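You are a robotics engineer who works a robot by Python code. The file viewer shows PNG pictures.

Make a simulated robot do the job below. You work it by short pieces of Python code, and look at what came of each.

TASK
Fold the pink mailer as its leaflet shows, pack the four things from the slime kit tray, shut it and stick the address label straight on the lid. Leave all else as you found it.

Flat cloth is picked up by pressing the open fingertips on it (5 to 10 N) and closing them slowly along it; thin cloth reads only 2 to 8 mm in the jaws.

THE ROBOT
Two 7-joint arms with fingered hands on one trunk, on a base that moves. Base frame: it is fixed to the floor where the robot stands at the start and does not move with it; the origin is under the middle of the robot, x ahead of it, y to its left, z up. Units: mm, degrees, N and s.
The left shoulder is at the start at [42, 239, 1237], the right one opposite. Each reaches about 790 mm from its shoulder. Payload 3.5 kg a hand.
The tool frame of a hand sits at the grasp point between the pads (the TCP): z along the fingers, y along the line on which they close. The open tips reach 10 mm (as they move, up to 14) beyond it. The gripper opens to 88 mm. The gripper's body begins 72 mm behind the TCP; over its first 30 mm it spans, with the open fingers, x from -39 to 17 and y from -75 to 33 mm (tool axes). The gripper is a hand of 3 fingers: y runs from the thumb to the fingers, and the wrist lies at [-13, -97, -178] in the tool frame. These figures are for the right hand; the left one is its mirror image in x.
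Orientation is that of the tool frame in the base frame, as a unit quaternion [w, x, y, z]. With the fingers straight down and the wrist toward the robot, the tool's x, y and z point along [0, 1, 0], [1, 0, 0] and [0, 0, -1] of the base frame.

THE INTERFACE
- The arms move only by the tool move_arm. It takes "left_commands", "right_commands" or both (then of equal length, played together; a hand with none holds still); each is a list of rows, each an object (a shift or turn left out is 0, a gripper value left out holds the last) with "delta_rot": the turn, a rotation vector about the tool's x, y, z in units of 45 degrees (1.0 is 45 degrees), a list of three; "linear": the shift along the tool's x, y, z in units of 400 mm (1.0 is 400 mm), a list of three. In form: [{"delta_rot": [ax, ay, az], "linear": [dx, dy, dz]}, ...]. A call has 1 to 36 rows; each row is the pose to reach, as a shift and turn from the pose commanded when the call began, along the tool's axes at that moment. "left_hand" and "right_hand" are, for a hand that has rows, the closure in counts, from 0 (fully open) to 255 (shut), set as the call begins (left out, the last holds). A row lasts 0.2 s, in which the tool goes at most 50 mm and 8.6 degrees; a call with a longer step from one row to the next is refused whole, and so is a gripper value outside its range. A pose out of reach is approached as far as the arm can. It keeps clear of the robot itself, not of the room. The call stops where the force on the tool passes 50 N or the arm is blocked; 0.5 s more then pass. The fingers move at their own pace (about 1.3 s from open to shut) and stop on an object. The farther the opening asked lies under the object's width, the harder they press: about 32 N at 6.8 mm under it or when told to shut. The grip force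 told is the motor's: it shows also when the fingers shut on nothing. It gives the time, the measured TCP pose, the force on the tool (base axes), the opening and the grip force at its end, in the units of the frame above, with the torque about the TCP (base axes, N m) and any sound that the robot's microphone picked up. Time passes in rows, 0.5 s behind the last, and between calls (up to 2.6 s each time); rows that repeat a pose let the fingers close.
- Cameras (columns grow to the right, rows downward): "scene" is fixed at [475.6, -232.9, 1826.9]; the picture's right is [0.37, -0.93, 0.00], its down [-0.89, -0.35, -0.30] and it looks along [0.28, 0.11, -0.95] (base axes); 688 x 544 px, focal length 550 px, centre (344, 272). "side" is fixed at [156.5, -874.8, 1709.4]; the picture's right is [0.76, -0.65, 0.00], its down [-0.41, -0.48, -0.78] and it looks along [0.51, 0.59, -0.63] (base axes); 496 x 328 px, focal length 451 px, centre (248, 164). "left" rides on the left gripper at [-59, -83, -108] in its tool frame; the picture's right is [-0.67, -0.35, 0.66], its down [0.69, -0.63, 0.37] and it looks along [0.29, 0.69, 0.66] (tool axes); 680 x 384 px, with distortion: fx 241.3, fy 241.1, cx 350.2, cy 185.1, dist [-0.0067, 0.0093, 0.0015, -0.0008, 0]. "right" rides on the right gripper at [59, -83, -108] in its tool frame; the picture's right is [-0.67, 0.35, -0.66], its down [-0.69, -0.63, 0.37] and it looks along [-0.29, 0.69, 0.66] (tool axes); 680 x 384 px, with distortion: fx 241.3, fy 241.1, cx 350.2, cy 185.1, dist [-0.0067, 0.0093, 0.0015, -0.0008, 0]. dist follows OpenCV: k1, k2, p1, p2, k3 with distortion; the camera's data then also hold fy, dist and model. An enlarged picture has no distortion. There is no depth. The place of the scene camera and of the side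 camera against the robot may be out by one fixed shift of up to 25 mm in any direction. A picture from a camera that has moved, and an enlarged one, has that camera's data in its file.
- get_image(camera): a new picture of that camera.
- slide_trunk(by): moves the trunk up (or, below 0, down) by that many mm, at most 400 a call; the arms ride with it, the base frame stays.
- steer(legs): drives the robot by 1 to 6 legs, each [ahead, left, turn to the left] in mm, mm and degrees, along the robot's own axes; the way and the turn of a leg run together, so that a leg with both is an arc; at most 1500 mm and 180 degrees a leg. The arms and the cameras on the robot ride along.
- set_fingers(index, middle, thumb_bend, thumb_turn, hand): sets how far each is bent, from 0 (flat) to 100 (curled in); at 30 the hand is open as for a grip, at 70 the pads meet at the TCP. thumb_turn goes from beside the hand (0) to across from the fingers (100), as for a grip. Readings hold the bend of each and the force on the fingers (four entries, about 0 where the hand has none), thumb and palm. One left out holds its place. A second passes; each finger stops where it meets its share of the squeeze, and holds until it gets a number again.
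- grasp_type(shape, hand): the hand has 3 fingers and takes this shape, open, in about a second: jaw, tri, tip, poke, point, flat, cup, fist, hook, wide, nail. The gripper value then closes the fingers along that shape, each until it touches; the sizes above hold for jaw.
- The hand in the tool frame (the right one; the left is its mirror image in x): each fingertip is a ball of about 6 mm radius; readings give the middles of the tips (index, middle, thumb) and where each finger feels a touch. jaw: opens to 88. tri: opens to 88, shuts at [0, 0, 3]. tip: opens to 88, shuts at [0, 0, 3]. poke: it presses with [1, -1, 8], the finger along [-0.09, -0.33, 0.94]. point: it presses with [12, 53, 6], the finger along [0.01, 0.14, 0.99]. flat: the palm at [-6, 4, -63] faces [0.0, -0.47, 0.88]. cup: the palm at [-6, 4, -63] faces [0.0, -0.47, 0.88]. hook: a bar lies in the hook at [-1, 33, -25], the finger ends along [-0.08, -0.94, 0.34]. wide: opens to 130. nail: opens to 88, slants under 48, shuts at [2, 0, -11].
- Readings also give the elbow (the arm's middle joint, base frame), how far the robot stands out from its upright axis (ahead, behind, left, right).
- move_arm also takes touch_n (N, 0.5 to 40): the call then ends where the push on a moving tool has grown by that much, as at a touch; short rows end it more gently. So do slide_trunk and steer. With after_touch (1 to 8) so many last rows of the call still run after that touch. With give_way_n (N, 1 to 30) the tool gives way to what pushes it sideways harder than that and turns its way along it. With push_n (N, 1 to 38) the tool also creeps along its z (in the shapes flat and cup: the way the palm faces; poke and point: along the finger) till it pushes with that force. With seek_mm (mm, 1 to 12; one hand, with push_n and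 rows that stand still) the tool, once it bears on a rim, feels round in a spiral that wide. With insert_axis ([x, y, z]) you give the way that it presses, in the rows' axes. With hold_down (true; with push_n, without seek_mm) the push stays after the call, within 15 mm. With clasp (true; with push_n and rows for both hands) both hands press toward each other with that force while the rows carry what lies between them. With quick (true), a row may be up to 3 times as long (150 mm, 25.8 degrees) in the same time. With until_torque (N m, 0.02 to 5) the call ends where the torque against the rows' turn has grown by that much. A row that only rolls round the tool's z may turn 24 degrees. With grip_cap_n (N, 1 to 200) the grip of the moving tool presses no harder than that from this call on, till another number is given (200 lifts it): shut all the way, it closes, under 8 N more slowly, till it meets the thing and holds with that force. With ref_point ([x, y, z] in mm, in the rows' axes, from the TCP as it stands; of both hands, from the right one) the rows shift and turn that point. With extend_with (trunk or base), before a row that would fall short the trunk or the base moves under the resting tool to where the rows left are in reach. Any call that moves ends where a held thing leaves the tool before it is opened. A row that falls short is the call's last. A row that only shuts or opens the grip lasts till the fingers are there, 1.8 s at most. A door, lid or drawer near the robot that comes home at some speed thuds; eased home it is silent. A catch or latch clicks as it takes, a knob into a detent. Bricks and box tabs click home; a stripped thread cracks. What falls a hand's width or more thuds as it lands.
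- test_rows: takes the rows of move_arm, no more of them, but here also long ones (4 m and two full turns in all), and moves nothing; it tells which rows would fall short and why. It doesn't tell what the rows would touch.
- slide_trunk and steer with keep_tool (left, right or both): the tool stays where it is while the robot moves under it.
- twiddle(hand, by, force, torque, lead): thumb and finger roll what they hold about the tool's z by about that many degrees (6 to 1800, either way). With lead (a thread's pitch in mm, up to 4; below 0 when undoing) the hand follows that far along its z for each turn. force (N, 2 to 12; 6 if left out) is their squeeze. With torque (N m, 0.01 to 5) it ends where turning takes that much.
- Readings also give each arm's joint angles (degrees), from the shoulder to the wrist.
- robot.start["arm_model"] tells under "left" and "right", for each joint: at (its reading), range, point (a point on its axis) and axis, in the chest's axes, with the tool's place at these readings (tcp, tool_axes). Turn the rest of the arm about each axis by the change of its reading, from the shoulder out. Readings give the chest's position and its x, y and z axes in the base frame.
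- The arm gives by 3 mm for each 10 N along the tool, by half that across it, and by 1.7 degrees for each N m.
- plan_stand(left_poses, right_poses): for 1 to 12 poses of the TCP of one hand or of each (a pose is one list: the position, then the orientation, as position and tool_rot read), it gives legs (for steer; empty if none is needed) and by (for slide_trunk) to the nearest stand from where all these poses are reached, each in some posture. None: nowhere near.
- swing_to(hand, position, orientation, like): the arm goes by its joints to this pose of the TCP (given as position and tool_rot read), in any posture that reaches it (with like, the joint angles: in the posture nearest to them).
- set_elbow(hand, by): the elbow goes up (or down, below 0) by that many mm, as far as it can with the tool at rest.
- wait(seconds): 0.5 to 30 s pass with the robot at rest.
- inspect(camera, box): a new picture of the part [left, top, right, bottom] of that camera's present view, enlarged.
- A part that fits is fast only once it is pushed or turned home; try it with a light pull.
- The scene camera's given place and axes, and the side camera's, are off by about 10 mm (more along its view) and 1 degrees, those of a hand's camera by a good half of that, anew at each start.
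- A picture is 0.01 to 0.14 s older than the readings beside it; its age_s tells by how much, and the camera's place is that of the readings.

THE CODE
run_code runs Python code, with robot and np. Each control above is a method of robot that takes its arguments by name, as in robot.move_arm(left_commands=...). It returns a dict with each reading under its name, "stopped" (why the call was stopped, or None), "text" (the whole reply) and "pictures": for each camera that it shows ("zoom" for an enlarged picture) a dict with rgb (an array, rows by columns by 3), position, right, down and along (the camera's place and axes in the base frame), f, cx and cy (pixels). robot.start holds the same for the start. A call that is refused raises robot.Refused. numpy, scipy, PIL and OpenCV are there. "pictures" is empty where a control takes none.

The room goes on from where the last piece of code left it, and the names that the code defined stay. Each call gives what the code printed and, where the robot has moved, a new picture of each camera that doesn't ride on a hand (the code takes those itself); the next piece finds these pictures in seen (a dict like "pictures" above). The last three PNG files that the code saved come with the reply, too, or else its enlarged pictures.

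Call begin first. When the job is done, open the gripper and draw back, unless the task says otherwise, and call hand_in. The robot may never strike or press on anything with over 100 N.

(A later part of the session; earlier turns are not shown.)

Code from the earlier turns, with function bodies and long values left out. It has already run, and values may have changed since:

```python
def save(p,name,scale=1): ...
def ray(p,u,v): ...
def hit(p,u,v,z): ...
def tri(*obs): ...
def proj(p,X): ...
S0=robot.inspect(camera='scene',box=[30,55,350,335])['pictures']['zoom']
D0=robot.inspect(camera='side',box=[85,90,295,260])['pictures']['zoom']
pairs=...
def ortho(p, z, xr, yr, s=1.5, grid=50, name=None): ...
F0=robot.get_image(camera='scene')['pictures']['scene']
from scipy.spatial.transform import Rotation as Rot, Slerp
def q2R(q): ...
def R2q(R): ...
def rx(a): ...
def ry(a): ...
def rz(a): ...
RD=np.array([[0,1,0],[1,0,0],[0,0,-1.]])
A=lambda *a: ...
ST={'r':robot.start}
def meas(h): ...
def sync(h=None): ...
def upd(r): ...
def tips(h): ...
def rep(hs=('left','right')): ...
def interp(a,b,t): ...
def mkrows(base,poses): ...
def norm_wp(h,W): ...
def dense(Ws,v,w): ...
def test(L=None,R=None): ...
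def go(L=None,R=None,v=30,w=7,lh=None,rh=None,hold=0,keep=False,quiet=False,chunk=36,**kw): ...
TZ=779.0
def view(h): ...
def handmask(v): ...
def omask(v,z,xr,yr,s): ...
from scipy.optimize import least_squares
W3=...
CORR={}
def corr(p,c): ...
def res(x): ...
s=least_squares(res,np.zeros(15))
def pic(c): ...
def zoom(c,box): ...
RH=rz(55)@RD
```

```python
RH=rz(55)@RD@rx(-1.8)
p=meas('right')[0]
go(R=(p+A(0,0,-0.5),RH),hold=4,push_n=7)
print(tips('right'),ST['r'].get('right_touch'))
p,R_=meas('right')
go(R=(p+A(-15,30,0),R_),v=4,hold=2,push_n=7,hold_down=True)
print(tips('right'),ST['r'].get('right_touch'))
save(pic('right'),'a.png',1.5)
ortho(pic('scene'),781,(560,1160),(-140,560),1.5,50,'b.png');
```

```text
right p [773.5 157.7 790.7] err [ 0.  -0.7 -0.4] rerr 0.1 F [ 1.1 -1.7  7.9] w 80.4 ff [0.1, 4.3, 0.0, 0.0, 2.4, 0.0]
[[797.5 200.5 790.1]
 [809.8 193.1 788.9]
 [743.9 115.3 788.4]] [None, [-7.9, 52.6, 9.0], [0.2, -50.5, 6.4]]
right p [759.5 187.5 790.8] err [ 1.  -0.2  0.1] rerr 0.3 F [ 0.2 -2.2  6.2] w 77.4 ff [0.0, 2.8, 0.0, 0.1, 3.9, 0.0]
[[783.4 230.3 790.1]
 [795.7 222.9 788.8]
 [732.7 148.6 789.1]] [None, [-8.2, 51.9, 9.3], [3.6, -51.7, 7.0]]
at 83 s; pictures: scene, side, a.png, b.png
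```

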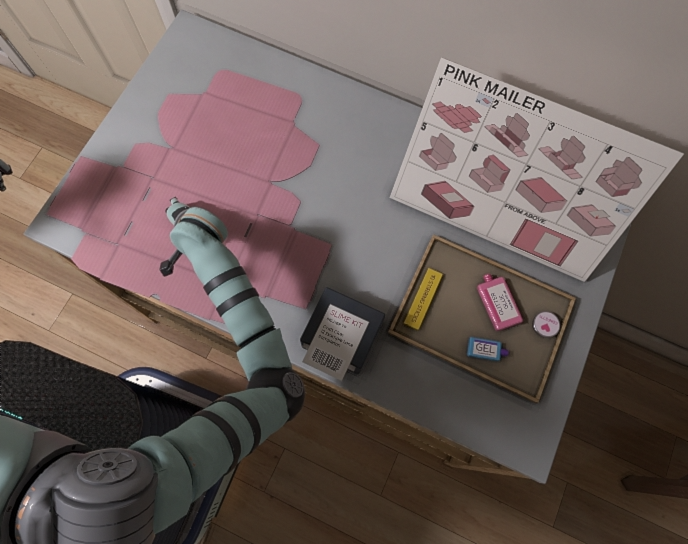

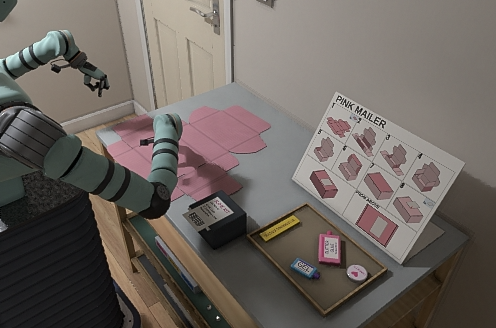

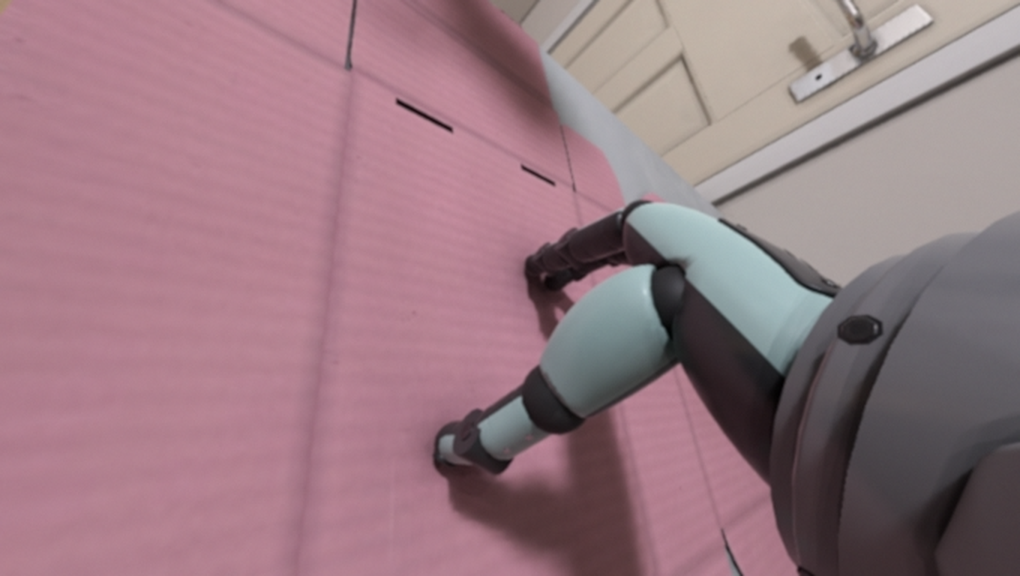

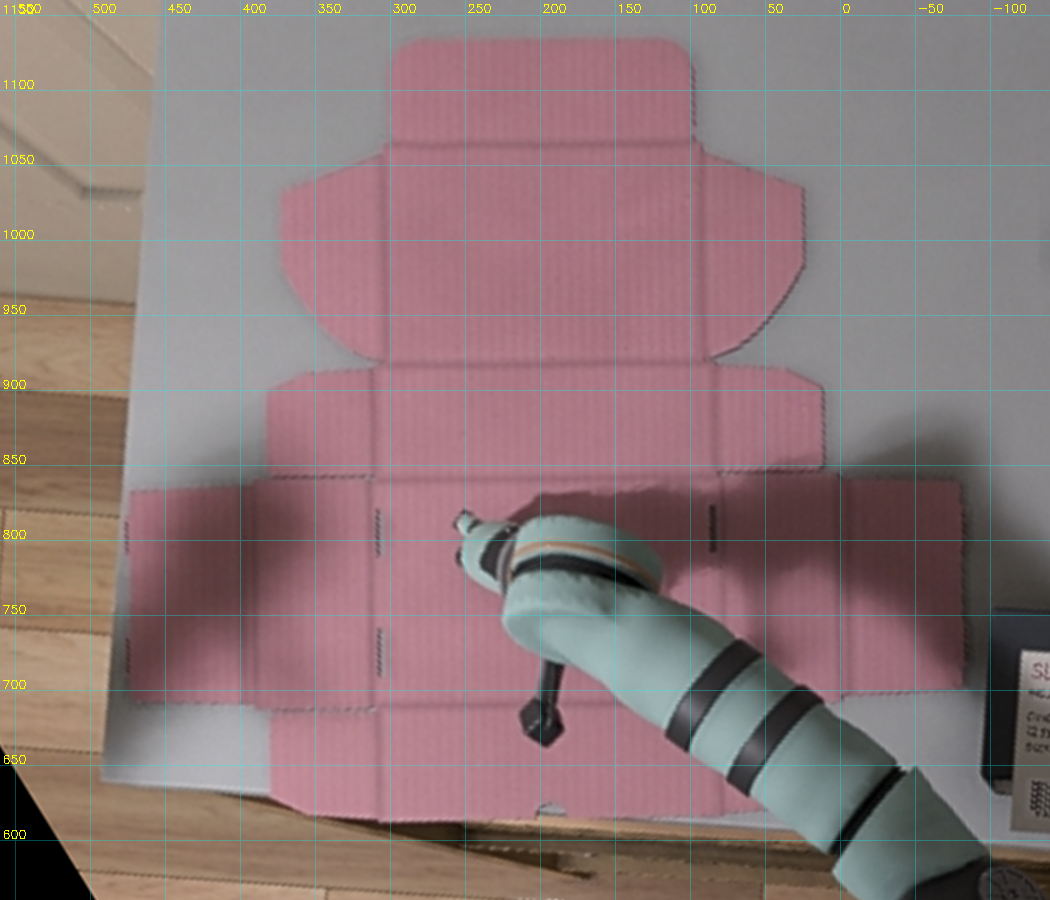

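```python
def ori(yaw,pitch=0,roll=0): return rz(yaw)@ry(-pitch)@rx(roll)@RD
def settle(h,P,Rm=None,n=2,tol=1.0):
    for i in range(n):
        p,R_=meas(h)
        if np.linalg.norm(p-P)<tol: break
        sync(h); go(**{h[0].upper():(P,Rm if Rm is not None else R_)},hold=1,quiet=True)
def TP(h,P,Rm,k=1,t=None):
    t=np.array(ST['r'][h+'_fingertips'][k]) if t is None else np.array(t)
    return (np.array(P,float)-Rm@t,Rm)
def press(h,xy,Rm,N=8,z0=803):
    K=h[0].upper()
    go(**{K:(A(xy[0],xy[1],z0),Rm)},hold=1,quiet=True); settle(h,A(xy[0],xy[1],z0),Rm,1)
    go(**{K:(A(xy[0],xy[1],780),Rm)},v=3,touch_n=2.5,quiet=True)
    go(**{K:meas(h)},hold=4,push_n=N,hold_down=True)
p=meas('right')[0]
go(R=p+A(0,0,20))
RH=rz(65)@RD@rx(-1.8)
go(R=(A(803,160,812),RH))
press('right',(803,160),RH,10)
print(tips('right'))
upd(robot.grasp_type(shape='flat',hand='left'))
upd(robot.set_fingers(hand='left',index=0,middle=0))
print(ST['r']['left_fingertips'])
RL=ori(-30,15)
test(L=[TP('left',(600,330,880),RL),TP('left',(595,295,800),RL),TP('left',(595,295,768),RL),TP('left',(617,295,768),RL),TP('left',(645,295,820),RL),TP('left',(685,295,843),ori(-30,0)),TP('left',(735,295,825),ori(-30,-15))]);
```

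```text
right p [759.6 188.4 808.4] err [ 0.1  0.9 -2.4] rerr 0.1 F [ 0.3  1.  -0.2] w 82.7 ff [0.0, 0.1, 0.0, 0.0, 0.0, 0.0]
right p [802.5 160.1 814.7] err [-0.5  0.1  2.7] rerr 0.4 F [ 0.5 -0.7  0.5] w 84.9 ff [0.0, 0.1, 0.0, 0.1, 0.0, 0.0]
right p [801.1 159.4 789.7] err [-1.1 -1.9 -2. ] rerr 1.0 F [-1.1 -1.9 10.7] w 85.1 ff [0.1, 9.3, 0.0, 0.1, 0.6, 0.1]
[[817.5 205.6 790.2]
 [830.9 201.7 789.8]
 [777.8 110.1 788.6]]
[[-8.4, 78.7, -17.3], [9.0, 88.5, -16.1], [-32.9, 47.6, -40.4]]
left hand would fall short: row 1, 2 (row 1: joint 4 at its end (1 is at the shoulder); short by 116.0 mm and 11.0 degrees; another posture of the arm reaches the last pose; with extend_with the robot looks for a place from which the rows are in reach)
left fingertips at the last pose, as now bent (base frame): [[719.0, 281.0, 828.0], [736.0, 292.0, 823.0], [685.0, 273.0, 857.0]]
at 94 s; pictures: scene, side
```

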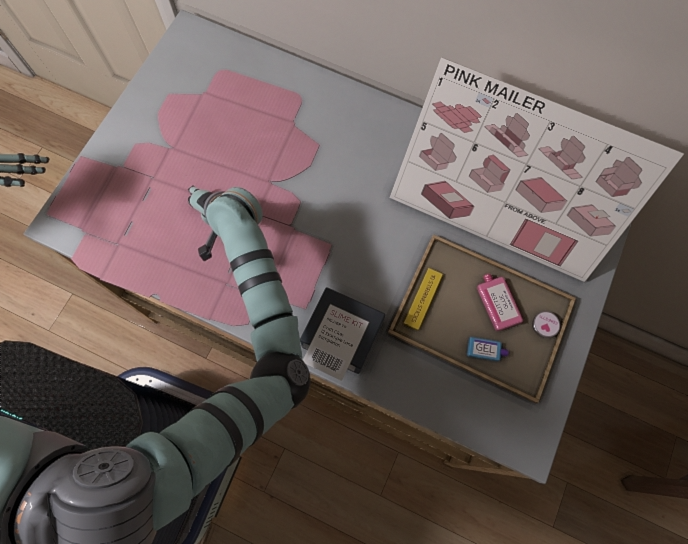

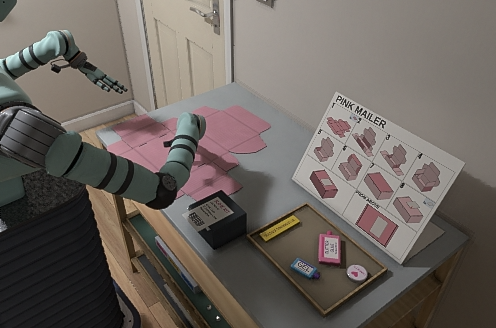

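```python
AM=robot.start['arm_model']
def fk_chest(h,q,pts=False):
    m=AM[h];R=np.eye(3);t=np.zeros(3);P=[]
    for i in range(7):
        a=np.array(m['axis'][i]);a/=np.linalg.norm(a);p=np.array(m['point'][i])
        P.append(R@p+t)
        Ri=Rot.from_rotvec(a*np.radians(q[i]-m['at'][i])).as_matrix()
        t=R@(p-Ri@p)+t;R=R@Ri
    out=(R@np.array(m['tcp'])+t,R@np.array(m['tool_axes']).T)
    return out+(np.array(P),) if pts else out
def chest(): r=ST['r']; return np.array(r['chest position']),np.array(r['chest axes']).T
def fk(h,q,ch=None):
    c,Rc=ch or chest();p,R,P=fk_chest(h,q,True);return c+Rc@p,Rc@R,c+P@Rc.T
for h in ('left','right'):
    p,R_,P=fk(h,ST['r'][h+'_joint angles']);print(p,meas(h)[0]);print(P)
for e in (2,30,60,90,120,144):
    q=list(AM['left']['at']);q[3]=e;P=fk_chest('left',q,True)[2];print(e,np.linalg.norm(P[5]-P[1]))
RL=ori(-50,10)
test(L=[TP('left',(640,330,860),ori(-50,0)),TP('left',(600,300,800),RL),TP('left',(600,300,768),RL),TP('left',(617,295,768),RL),TP('left',(645,295,820),RL),TP('left',(685,295,843),ori(-40,0)),TP('left',(735,295,825),ori(-30,-15))]);
```

```text
[678.2 478.  921.4] [680.8 477.5 919.3]
[[ 319.9  389.8 1158.9]
 [ 325.3  457.1 1159. ]
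 [ 337.3  530.1 1107. ]
 [ 393.9  697.7  988.9]
 [ 479.3  663.5 1016.3]
 [ 617.5  554.8 1099.1]
 [ 641.2  531.6 1055.3]]
[799.1 160.9 792. ] [801.3 159.8 789.5]
[[ 318.4   43.8 1159.2]
 [ 333.   -21.8 1163.2]
 [ 389.6  -57.5 1102.4]
 [ 540.4 -119.1  965.6]
 [ 622.6  -71.7  951.8]
 [ 765.1   59.9  964.7]
 [ 780.2   91.8  922.5]]
2 587.9899624635461
30 582.012638053104
60 537.3179786658811
90 456.04258637517836
120 343.7506164231751
144 236.72711932991703
every row is in reach
left fingertips at the last pose, as now bent (base frame): [[719.0, 281.0, 828.0], [736.0, 292.0, 823.0], [685.0, 273.0, 857.0]]
at 94 s; pictures: scene, side
```

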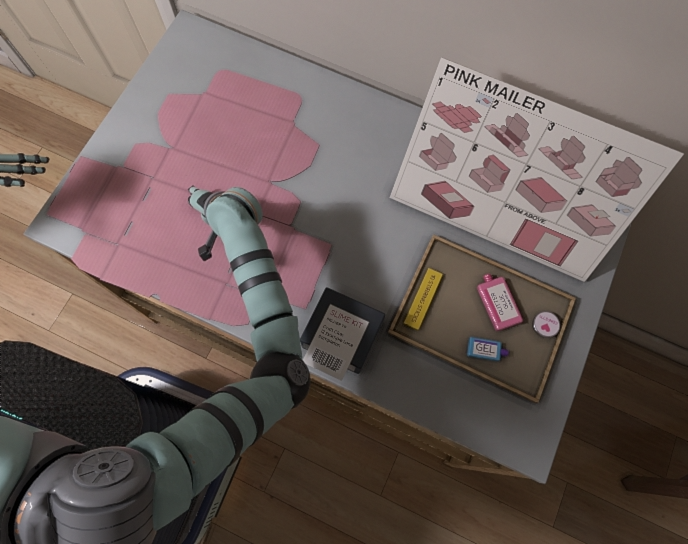

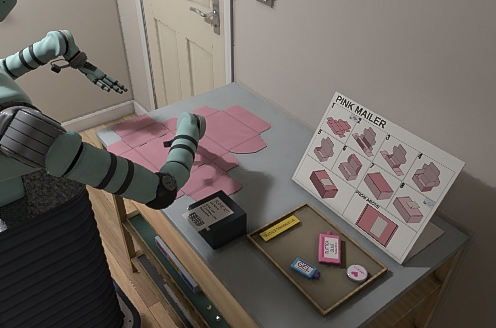

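```python
RL=ori(-45,12)
go(L=[TP('left',(640,330,860),ori(-50,0)),TP('left',(596,300,810),RL)],hold=1)
go(L=[TP('left',(596,300,769),RL)],hold=1,v=10)
settle('left',*TP('left',(596,300,769),RL))
print(tips('left'))
go(L=TP('left',(616,298,769),RL),v=3,touch_n=2.5)
print(tips('left'),ST['r'].get('left_touch'))
save(pic('left'),'a.png',1.5)
save(zoom('scene',[40,200,200,330]),'b.png')
```

```text
left p [529.9 351.7 776. ] err [-0.9 -0.8  0.1] rerr 0.4 F [-0.3  0.4  0.4] w 30.5 ff [0.0, 0.0, 0.1, 0.0, 0.1, 0.0]
left p [531.3 353.1 734.1] err [ 0.5  0.6 -0.8] rerr 0.5 F [-0.1  0.4  0.1] w 30.5 ff [0.0, 0.0, 0.1, 0.0, 0.1, 0.0]
[[576.3 289.9 772. ]
 [595.6 297.6 770.3]
 [534.1 300.2 785.4]]
STOPPED: stopped in row 7 (left hand): the force on the tool changed by as much as was asked; the commanded pose now lies on the row's line, as far along as the tool got
left p [550.1 352.7 733.6] err [-0.7  2.2 -1.3] rerr 0.3 F [-2.2  1.2 -0.4] w 30.5 ff [0.1, 2.5, 0.1, 0.0, 0.0, 0.0]
[[595.6 292.1 769.6]
 [614.8 299.3 769.3]
 [553.4 302.4 783. ]] [None, [10.7, 86.0, -31.9], None]
at 101 s; pictures: scene, side, a.png, b.png
```

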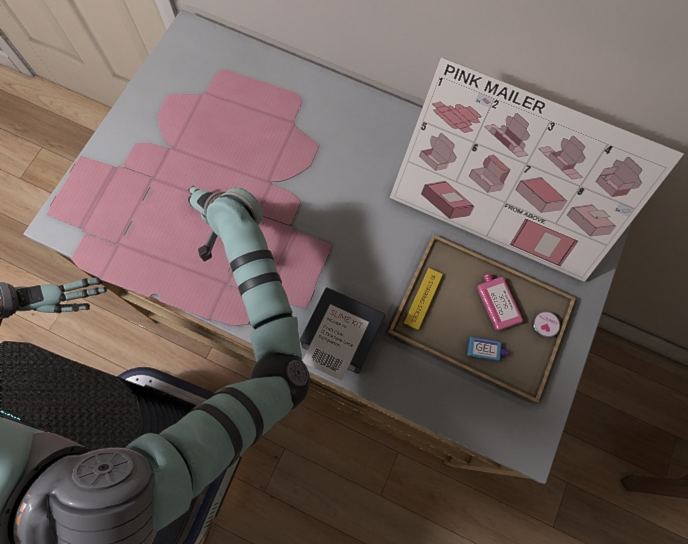

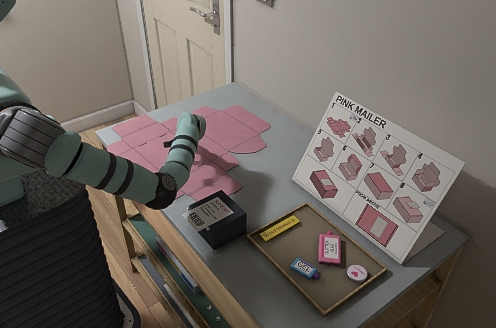

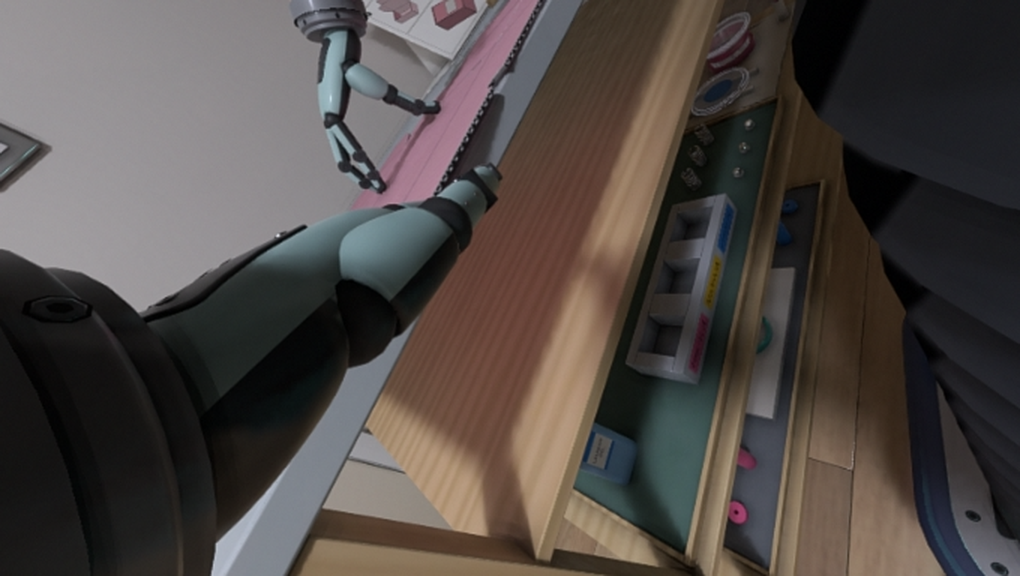

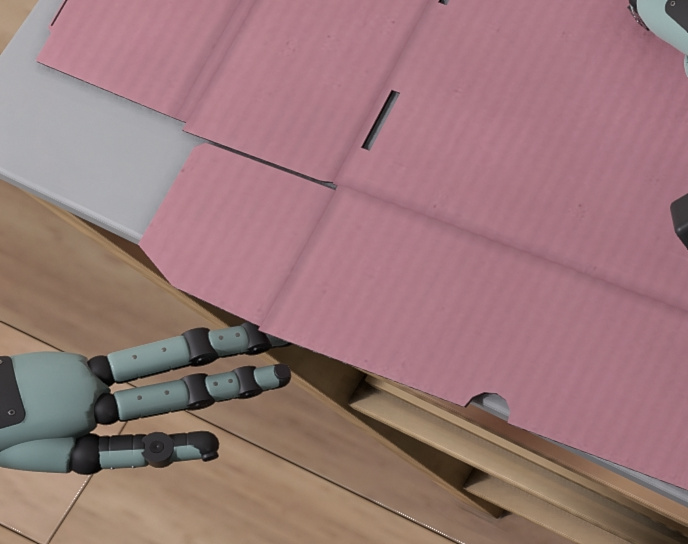

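```python
BOX={'c':A(766.5,192.5),'yaw':1.1}
def B(x,y,z=0):
    return A(*BOX['c'],TZ)+rz(BOX['yaw'])@A(x,y,z)
def arcF(th,r,y,off=7.5):
    t=np.radians(th); return B(-75.5-r*np.cos(t)-off*np.sin(t),y,1+r*np.sin(t)-off*np.cos(t))
go(L=[TP('left',(614,299,785),RL),TP('left',(620,298,798),RL),TP('left',arcF(45,62,100),RL)],v=4,hold=2)
print(tips('left'),ST['r'].get('left_touch'),ST['r']['left_mean force'],ST['r']['right_mean force'])
save(pic('left'),'a.png',1.5)
save(zoom('scene',[40,170,270,340]),'b.png')
```

```text
left p [575.6 342.7 783.4] err [ 0.7 -0.4  0.4] rerr 0.6 F [-1.3 -0.9 -2.1] w 29.6 ff [0.0, 3.1, 0.0, 0.1, 0.1, 0.1]
[[622.1 282.6 818.9]
 [635.5 283.1 820.1]
 [580.  292.5 832.8]] [None, [5.1, 76.1, -36.2], None] [-1.9, 1.24, -3.5] [3.55, 0.31, 11.71]
at 106 s; pictures: scene, side, a.png, b.png
```

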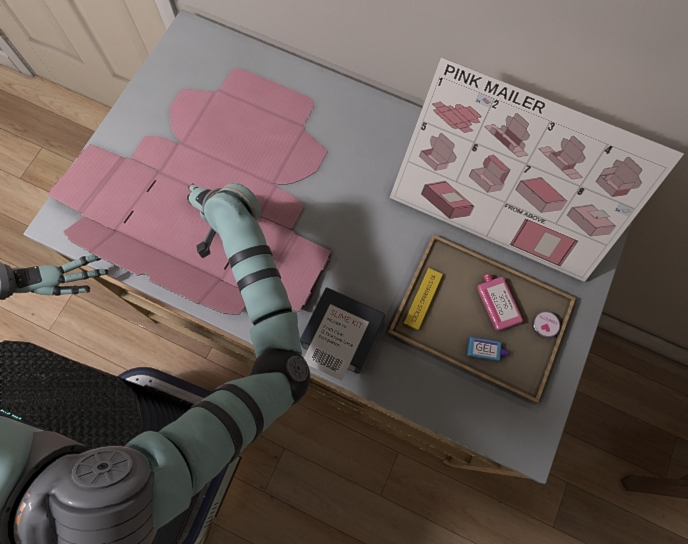

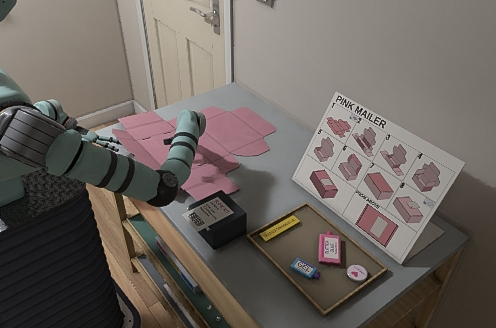

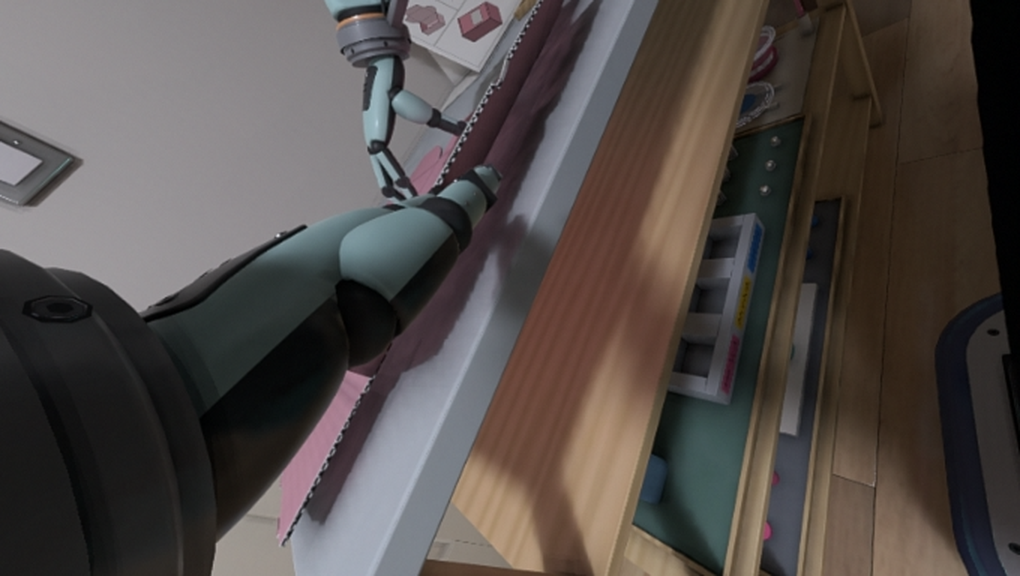

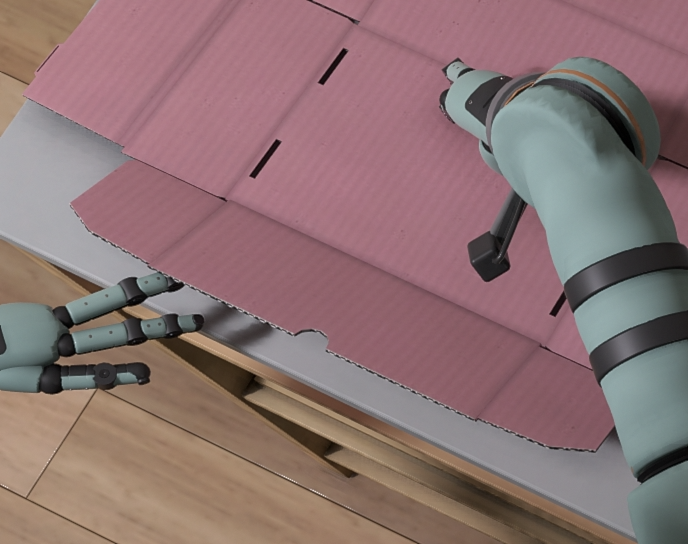

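```python
go(L=[TP('left',(622,290,798),RL),TP('left',(608,295,780),RL),TP('left',(590,298,772),RL)],v=4,hold=2)
save(pic('left'),'a.png',1.5)
save(pic('right'),'c.png',1.5)
ortho(pic('scene'),781,(560,1160),(-240,560),1.3,50,'b.png');
```

```text
left p [528.1 356.3 738.3] err [-2.6 -1.6  3.5] rerr 0.5 F [ 0.3  0.4 -0.1] w 29.8 ff [0.0, 0.0, 0.1, 0.0, 0.0, 0.1]
at 112 s; pictures: scene, side, a.png, c.png, b.png
```

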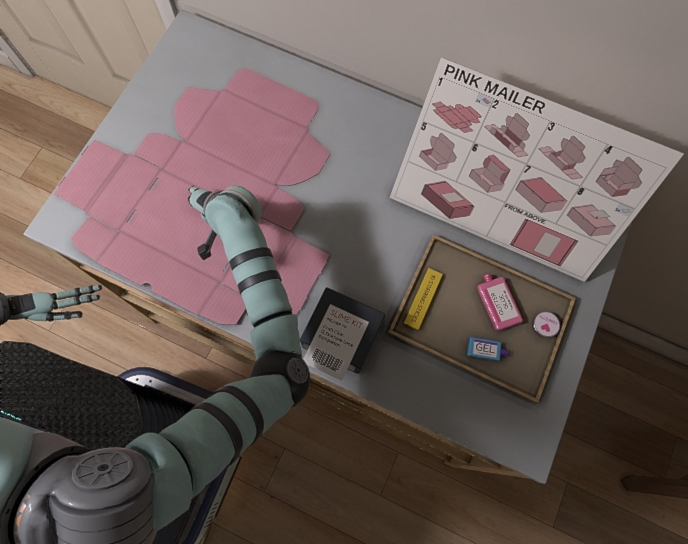

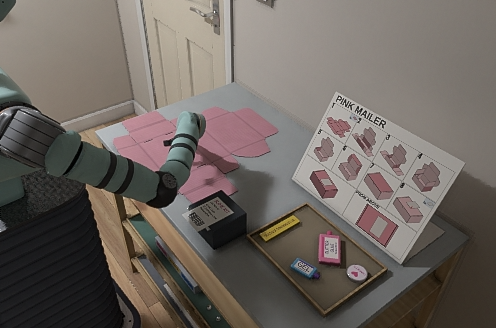

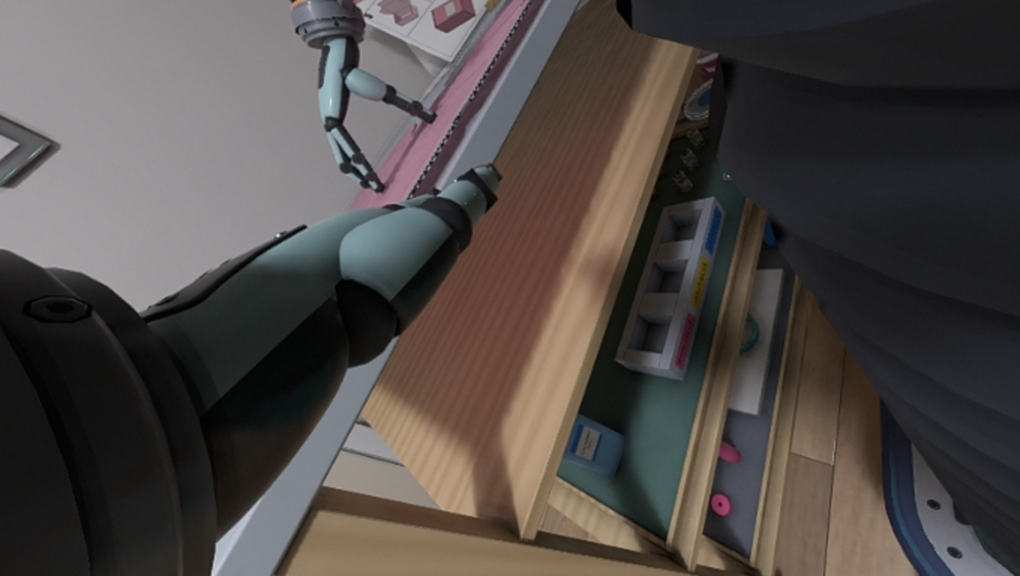

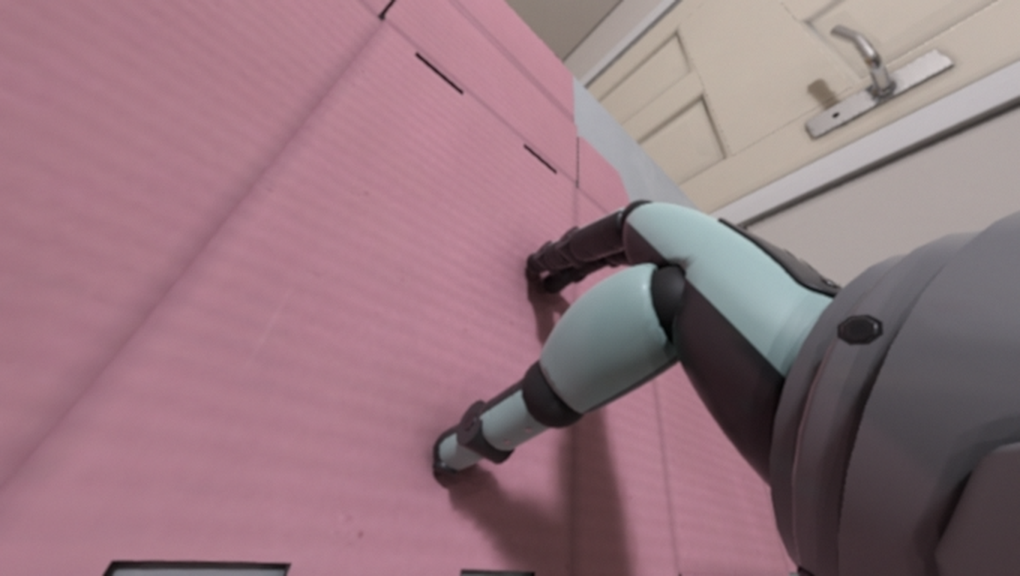

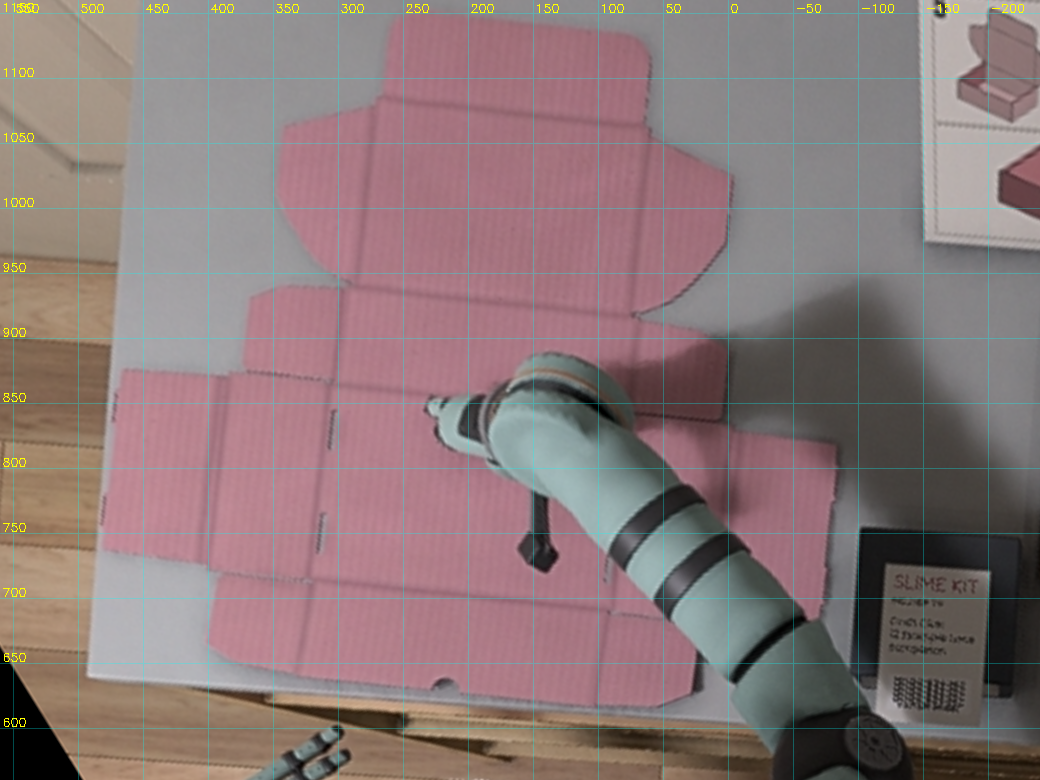

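```python
go(L=TP('left',(600,400,880),ori(-50,0)),quiet=True)
sync('right'); rep('right')
p,R_=meas('right')
go(R=(p,R_),hold=4,push_n=10)
for i in range(3):
    p,R_=meas('right')
    r=go(R=(p+A(-6,0,0),R_),v=3,push_n=10)
    print(r['right_contact_force'],r.get('right_touch'))
ortho(pic('scene'),781,(560,1160),(-240,560),1.3,50,'b.png');
```

```text
TXT: ['left hand out of reach, approached as far as the arm can: row 5 (row 5: joint 4 at its end (1 is at the shoulder); short by 20.0 mm and 1.0 degrees)']
right p [802.3 160.6 790.5] err [0. 0. 0.] rerr 0.0 F [ 0.8 -1.8 10.6] w 79.4 ff [0.0, 2.3, 0.0, 0.0, 8.3, 0.0]
right p [801.3 160.4 791. ] err [-1.  -0.2  0.5] rerr 0.3 F [-1.2 -0.1 10.5] w 79.4 ff [0.0, 3.6, 0.0, 0.0, 6.9, 0.0]
right p [797.8 159.2 791.6] err [ 2.5 -1.2  0.6] rerr 0.2 F [ 4.1  0.2 12.2] w 79.1 ff [0.1, 3.5, 0.1, 0.0, 7.4, 0.0]
[4.1, 0.2, 12.2] [None, [-9.0, 52.2, 10.0], [-0.8, -53.0, 5.9]]
right p [790.6 159.3 791.4] err [-1.2  0.1 -0.2] rerr 0.2 F [ 2.9 -2.3  9.7] w 76.9 ff [0.0, 3.4, 0.0, 0.0, 7.2, 0.0]
[2.9, -2.3, 9.7] [None, [-7.2, 50.7, 9.4], [2.5, -51.9, 7.7]]
right p [787.  160.3 790.7] err [ 2.4  1.  -0.7] rerr 0.1 F [ 4.4 -0.8  9.5] w 77.5 ff [0.1, 0.7, 0.0, 0.0, 9.0, 0.0]
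[4.4, -0.8, 9.5] [None, [-7.1, 53.1, 9.2], [2.8, -50.7, 7.6]]
at 118 s; pictures: scene, side, b.png
```

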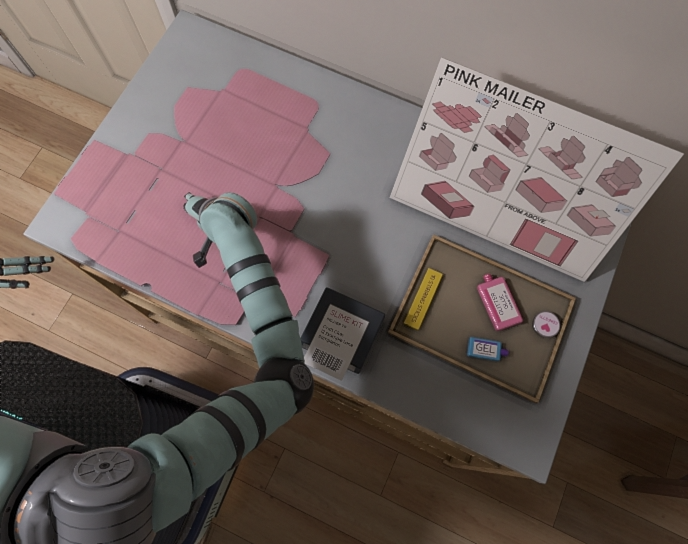

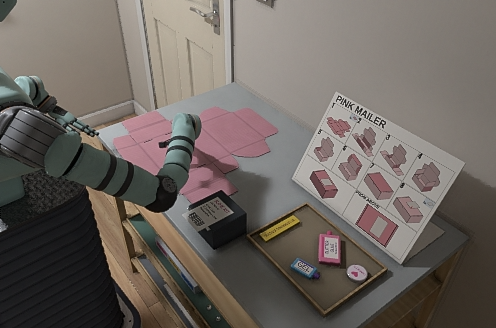

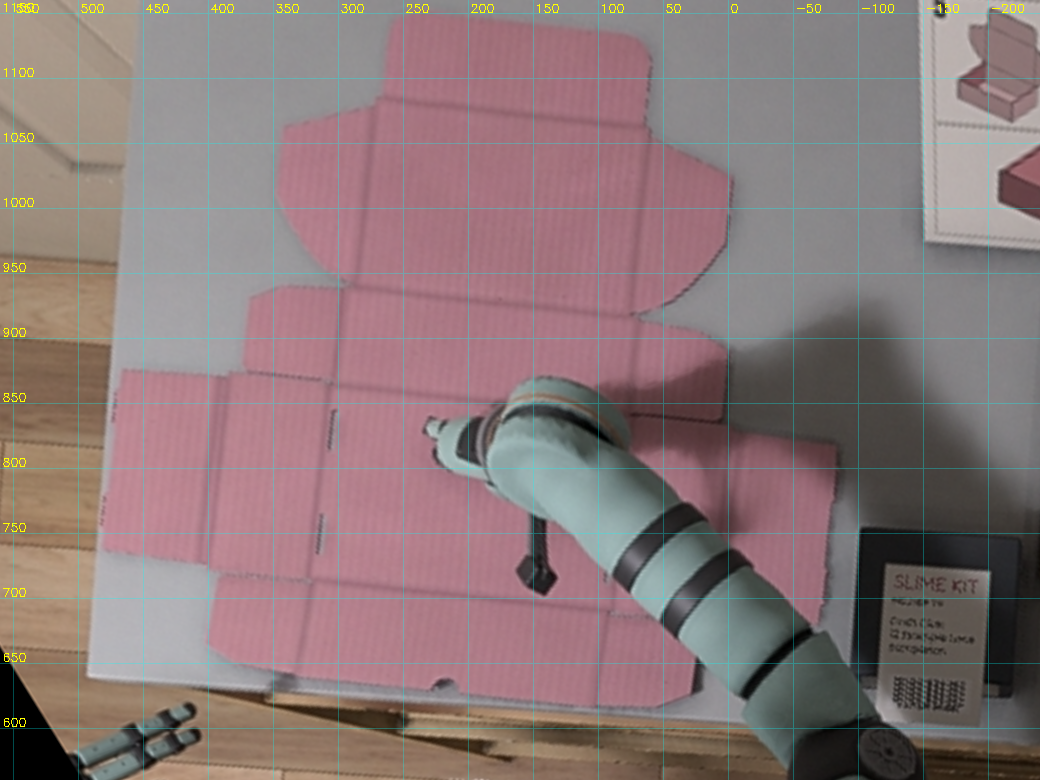

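```python
p,R_=meas('right')
go(R=p+A(0,0,40),L=(A(700,470,900),ori(-25,0)))
upd(robot.grasp_type(shape='poke',hand='right')); upd(robot.grasp_type(shape='poke',hand='left'))
go(L=[(A(850,425,850),ori(-15)),(A(895,425,802),ori(-15))],R=[(A(830,-30,850),ori(20)),(A(850,-35,802),ori(20))],hold=2)
go(L=A(895,425,780),v=2,touch_n=2)
go(R=A(850,-35,780),v=2,touch_n=2)
pl,pr=meas('left')[0],meas('right')[0]
go(L=pl,R=pr,hold=3,push_n=2.5)
pl,pr=meas('left')[0],meas('right')[0]
go(L=A(860,425,pl[2]),R=A(835,-35,pr[2]),v=4,push_n=2.5)
pl,pr=meas('left')[0],meas('right')[0]
go(L=A(821,425,pl[2]),R=A(813,-35,pr[2]),v=4,push_n=2.5)
print(tips('left')[0],tips('right')[0])
ortho(pic('scene'),781,(540,1160),(-240,560),1.3,50,'b.png');
```

```text
left p [699.2 473.8 899.4] err [-0.8  3.8 -0.6] rerr 0.4 F [ 0.1 -0.1  0.9] w 29.6 ff [0.1, 0.0, 0.1, 0.1, 0.1, 0.1]
right p [784.3 159.6 827.6] err [-2.7 -0.7 -3.1] rerr 0.4 F [ 0.   0.4 -0.2] w 81.7 ff [0.1, 0.0, 0.0, 0.1, 0.1, 0.0]
left p [892.1 424.4 800. ] err [-2.9 -0.6 -2. ] rerr 0.4 F [0.2 0.5 0.1] w 0.0 ff [0.0, 0.0, 0.0, 0.1, 0.0, 0.0]
right p [851.8 -33.9 802. ] err [1.8 1.1 0. ] rerr 0.4 F [0.5 0.3 0. ] w 0.1 ff [0.0, 0.0, 0.0, 0.1, 0.1, 0.1]
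STOPPED: stopped in row 8 (left hand): the force on the tool changed by as much as was asked; the commanded pose now lies on the row's line, as far along as the tool got
left p [894.9 424.9 789. ] err [-0.1 -0.1  9. ] rerr 0.4 F [0.9 0.6 0. ] w 0.0 ff [0.1, 0.1, 0.1, 0.0, 0.1, 0.1]
STOPPED: stopped in row 9 (right hand): the force on the tool changed by as much as was asked; the commanded pose now lies on the row's line, as far along as the tool got
right p [848.9 -35.  789.2] err [-1.1  0.   9.2] rerr 0.4 F [-0.5  0.2  0.3] w 0.1 ff [0.0, 0.0, 0.0, 0.1, 0.1, 0.0]
left p [894.4 425.2 788.8] err [-0.5  0.4 -0.3] rerr 0.1 F [0.9 0.1 2.7] w 0.0 ff [3.4, 0.0, 0.0, 0.0, 0.0, 0.1]
right p [849.8 -34.5 789.2] err [0.9 0.5 0. ] rerr 0.1 F [-0.9  0.7  3.8] w 0.1 ff [4.4, 0.0, 0.0, 0.0, 0.0, 0.1]
left p [861.1 424.4 789.6] err [ 1.1 -0.6  0.8] rerr 0.2 F [1.2 0.1 1.8] w 0.0 ff [2.1, 0.0, 0.1, 0.0, 0.0, 0.1]
right p [835.3 -35.5 789.8] err [ 0.3 -0.5  0.6] rerr 0.3 F [ 0.8 -0.7  1.8] w 0.1 ff [1.5, 0.0, 0.0, 0.1, 0.0, 0.0]
left p [820.7 423.6 789.3] err [-0.3 -1.4 -0.3] rerr 0.2 F [0.9 0.1 2.3] w 0.0 ff [1.7, 0.0, 0.0, 0.1, 0.0, 0.1]
right p [814.  -34.6 789.2] err [ 1.   0.4 -0.6] rerr 0.0 F [0.1 1.1 0.7] w 0.1 ff [0.1, 0.1, 0.1, 0.0, 0.0, 0.0]
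[821.3 421.5 786. ] [813.4 -32.8 786.1]
at 138 s; pictures: scene, side, b.png
```

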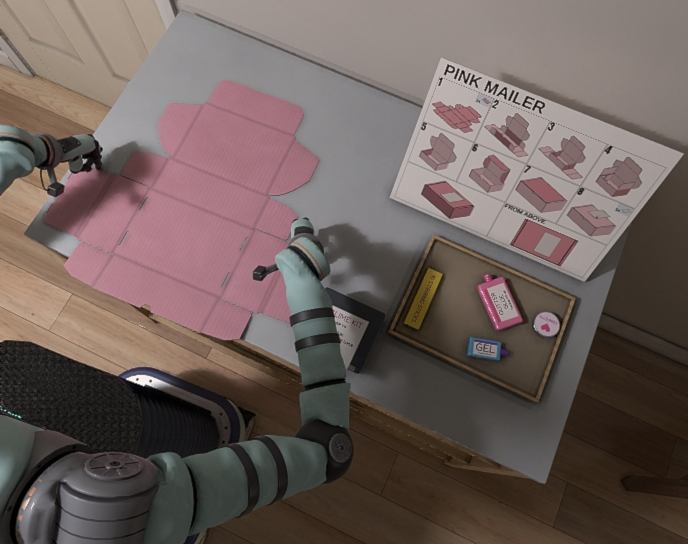

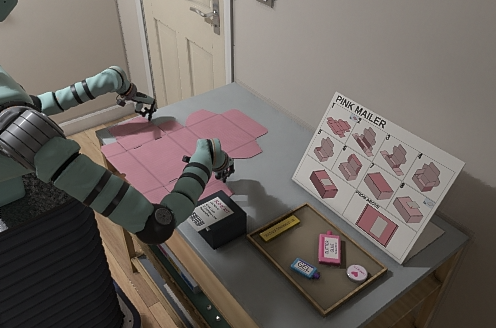

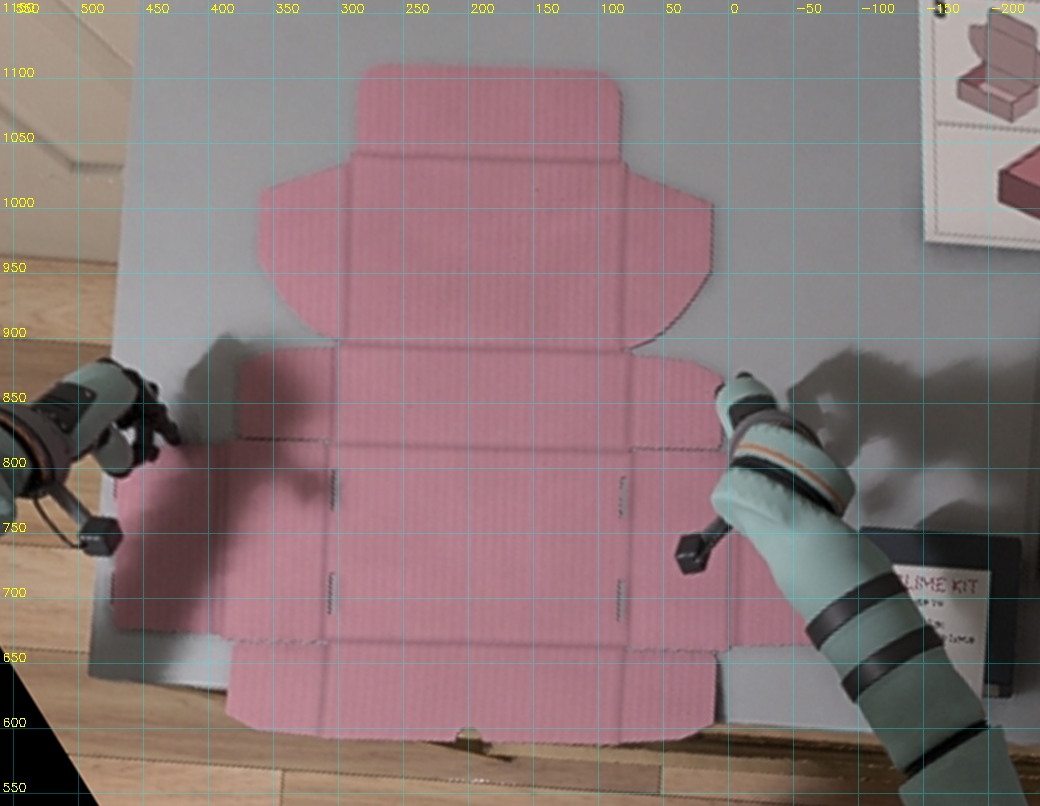

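```python
BOX={'c':A(741,192),'yaw':-1.0}
go(L=[meas('left')[0]+A(6,0,10),A(800,440,880)],R=[meas('right')[0]+A(6,0,10),A(800,0,870)],quiet=True)
upd(robot.grasp_type(shape='jaw',hand='right'))
upd(robot.grasp_type(shape='flat',hand='left'))
upd(robot.set_fingers(hand='left',index=0,middle=0))
RH=rz(68)@RD@rx(-1.5)
go(R=[(A(765,175,860),RH),(A(765,175,815),RH)],quiet=True)
press('right',(765,175),RH,22)
print(tips('right'))
RL=ori(-50,12)
path=[TP('left',(640,300,870),ori(-50,0)),TP('left',(572,250,820),RL),TP('left',(572,250,762),RL),TP('left',(605,245,765),RL)]
test(L=path);
```

```text
right p [768.1 175.4 791.4] err [-0.8 -1.   0.7] rerr 0.9 F [-2.  -2.8 23.4] w 81.0 ff [0.0, 14.6, 0.0, 0.1, 8.6, 0.0]
[[782.8 224.1 790.9]
 [795.7 218.4 790.6]
 [748.2 127.5 787.6]]
every row is in reach
left fingertips at the last pose, as now bent (base frame): [[582.0, 241.0, 766.0], [604.0, 245.0, 765.0], [542.0, 252.0, 780.0]]
at 149 s; pictures: scene, side
```

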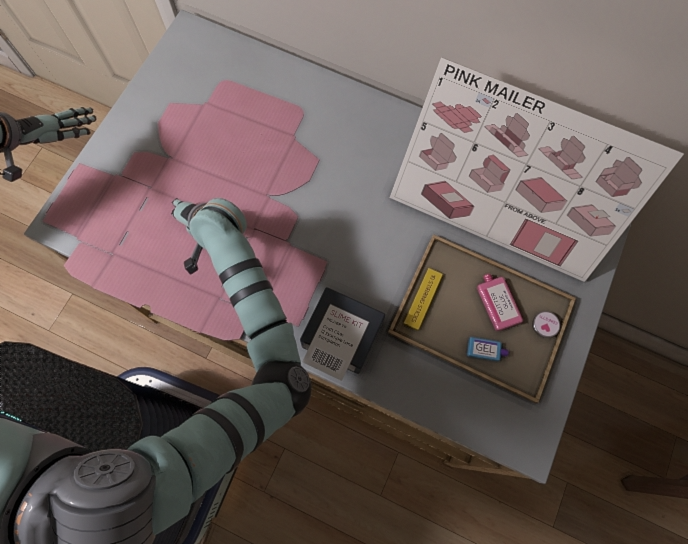

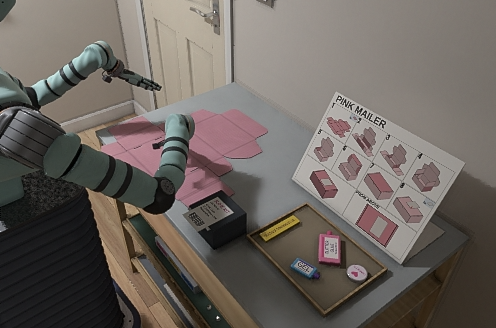

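```python
go(L=path[:3],v=25,hold=1)
go(L=TP('left',(607,245,765),RL),v=5,touch_n=4)
for ths in ([0,15,30,45],[60,75,90]):
    go(L=[TP('left',arcF(t,58,52),ori(-50+t/9,12-t/7)) for t in ths],v=5,hold=2,keep=True)
    print(tips('left')[1],ST['r'].get('left_touch'),ST['r']['left_mean force'],ST['r']['right_mean force'])
save(pic('left'),'a.png',1.5)
save(zoom('scene',[40,170,340,360]),'b.png')
save(pic('right'),'c.png',1.5)
```

```text
TXT: ["left hand out of reach, approached as far as the arm can: row 11 (row 11: the arm would meet the robot's body; short by 7.0 mm and 1.0 degrees)"]
left p [567.2 353.8 844.1] err [ 55.7  44.7 116.1] rerr 10.3 F [-0.8 -0.2  0.2] w 30.3 ff [0.0, 0.1, 0.0, 0.0, 0.0, 0.0]
STOPPED: stopped in row 24 (left hand): the force on the tool changed by as much as was asked; the commanded pose now lies on the row's line, as far along as the tool got
left p [551.  313.4 752.8] err [ 4.5  9.3 21.8] rerr 0.8 F [3.  0.2 6.1] w 30.6 ff [0.0, 5.3, 0.0, 0.0, 0.0, 0.1]
left p [555.8 302.5 790.1] err [ 1.9  0.  -2.9] rerr 1.1 F [ 0.2 -0.8  0.2] w 29.8 ff [0.1, 0.0, 0.0, 0.0, 0.1, 0.0]
[623.8 246.1 813.8] None [-0.13, 0.09, -0.01] [-1.3, -2.84, 21.85]
left p [586.4 294.2 819.3] err [ 1.9 -2.1 -3.5] rerr 1.1 F [-1.1 -0.1 -0.2] w 29.8 ff [0.0, 0.0, 0.0, 0.0, 0.0, 0.1]
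[660.6 242.5 833. ] None [0.07, 0.09, -0.31] [-1.78, -2.36, 21.82]
at 166 s; pictures: scene, side, a.png, b.png, c.png
```

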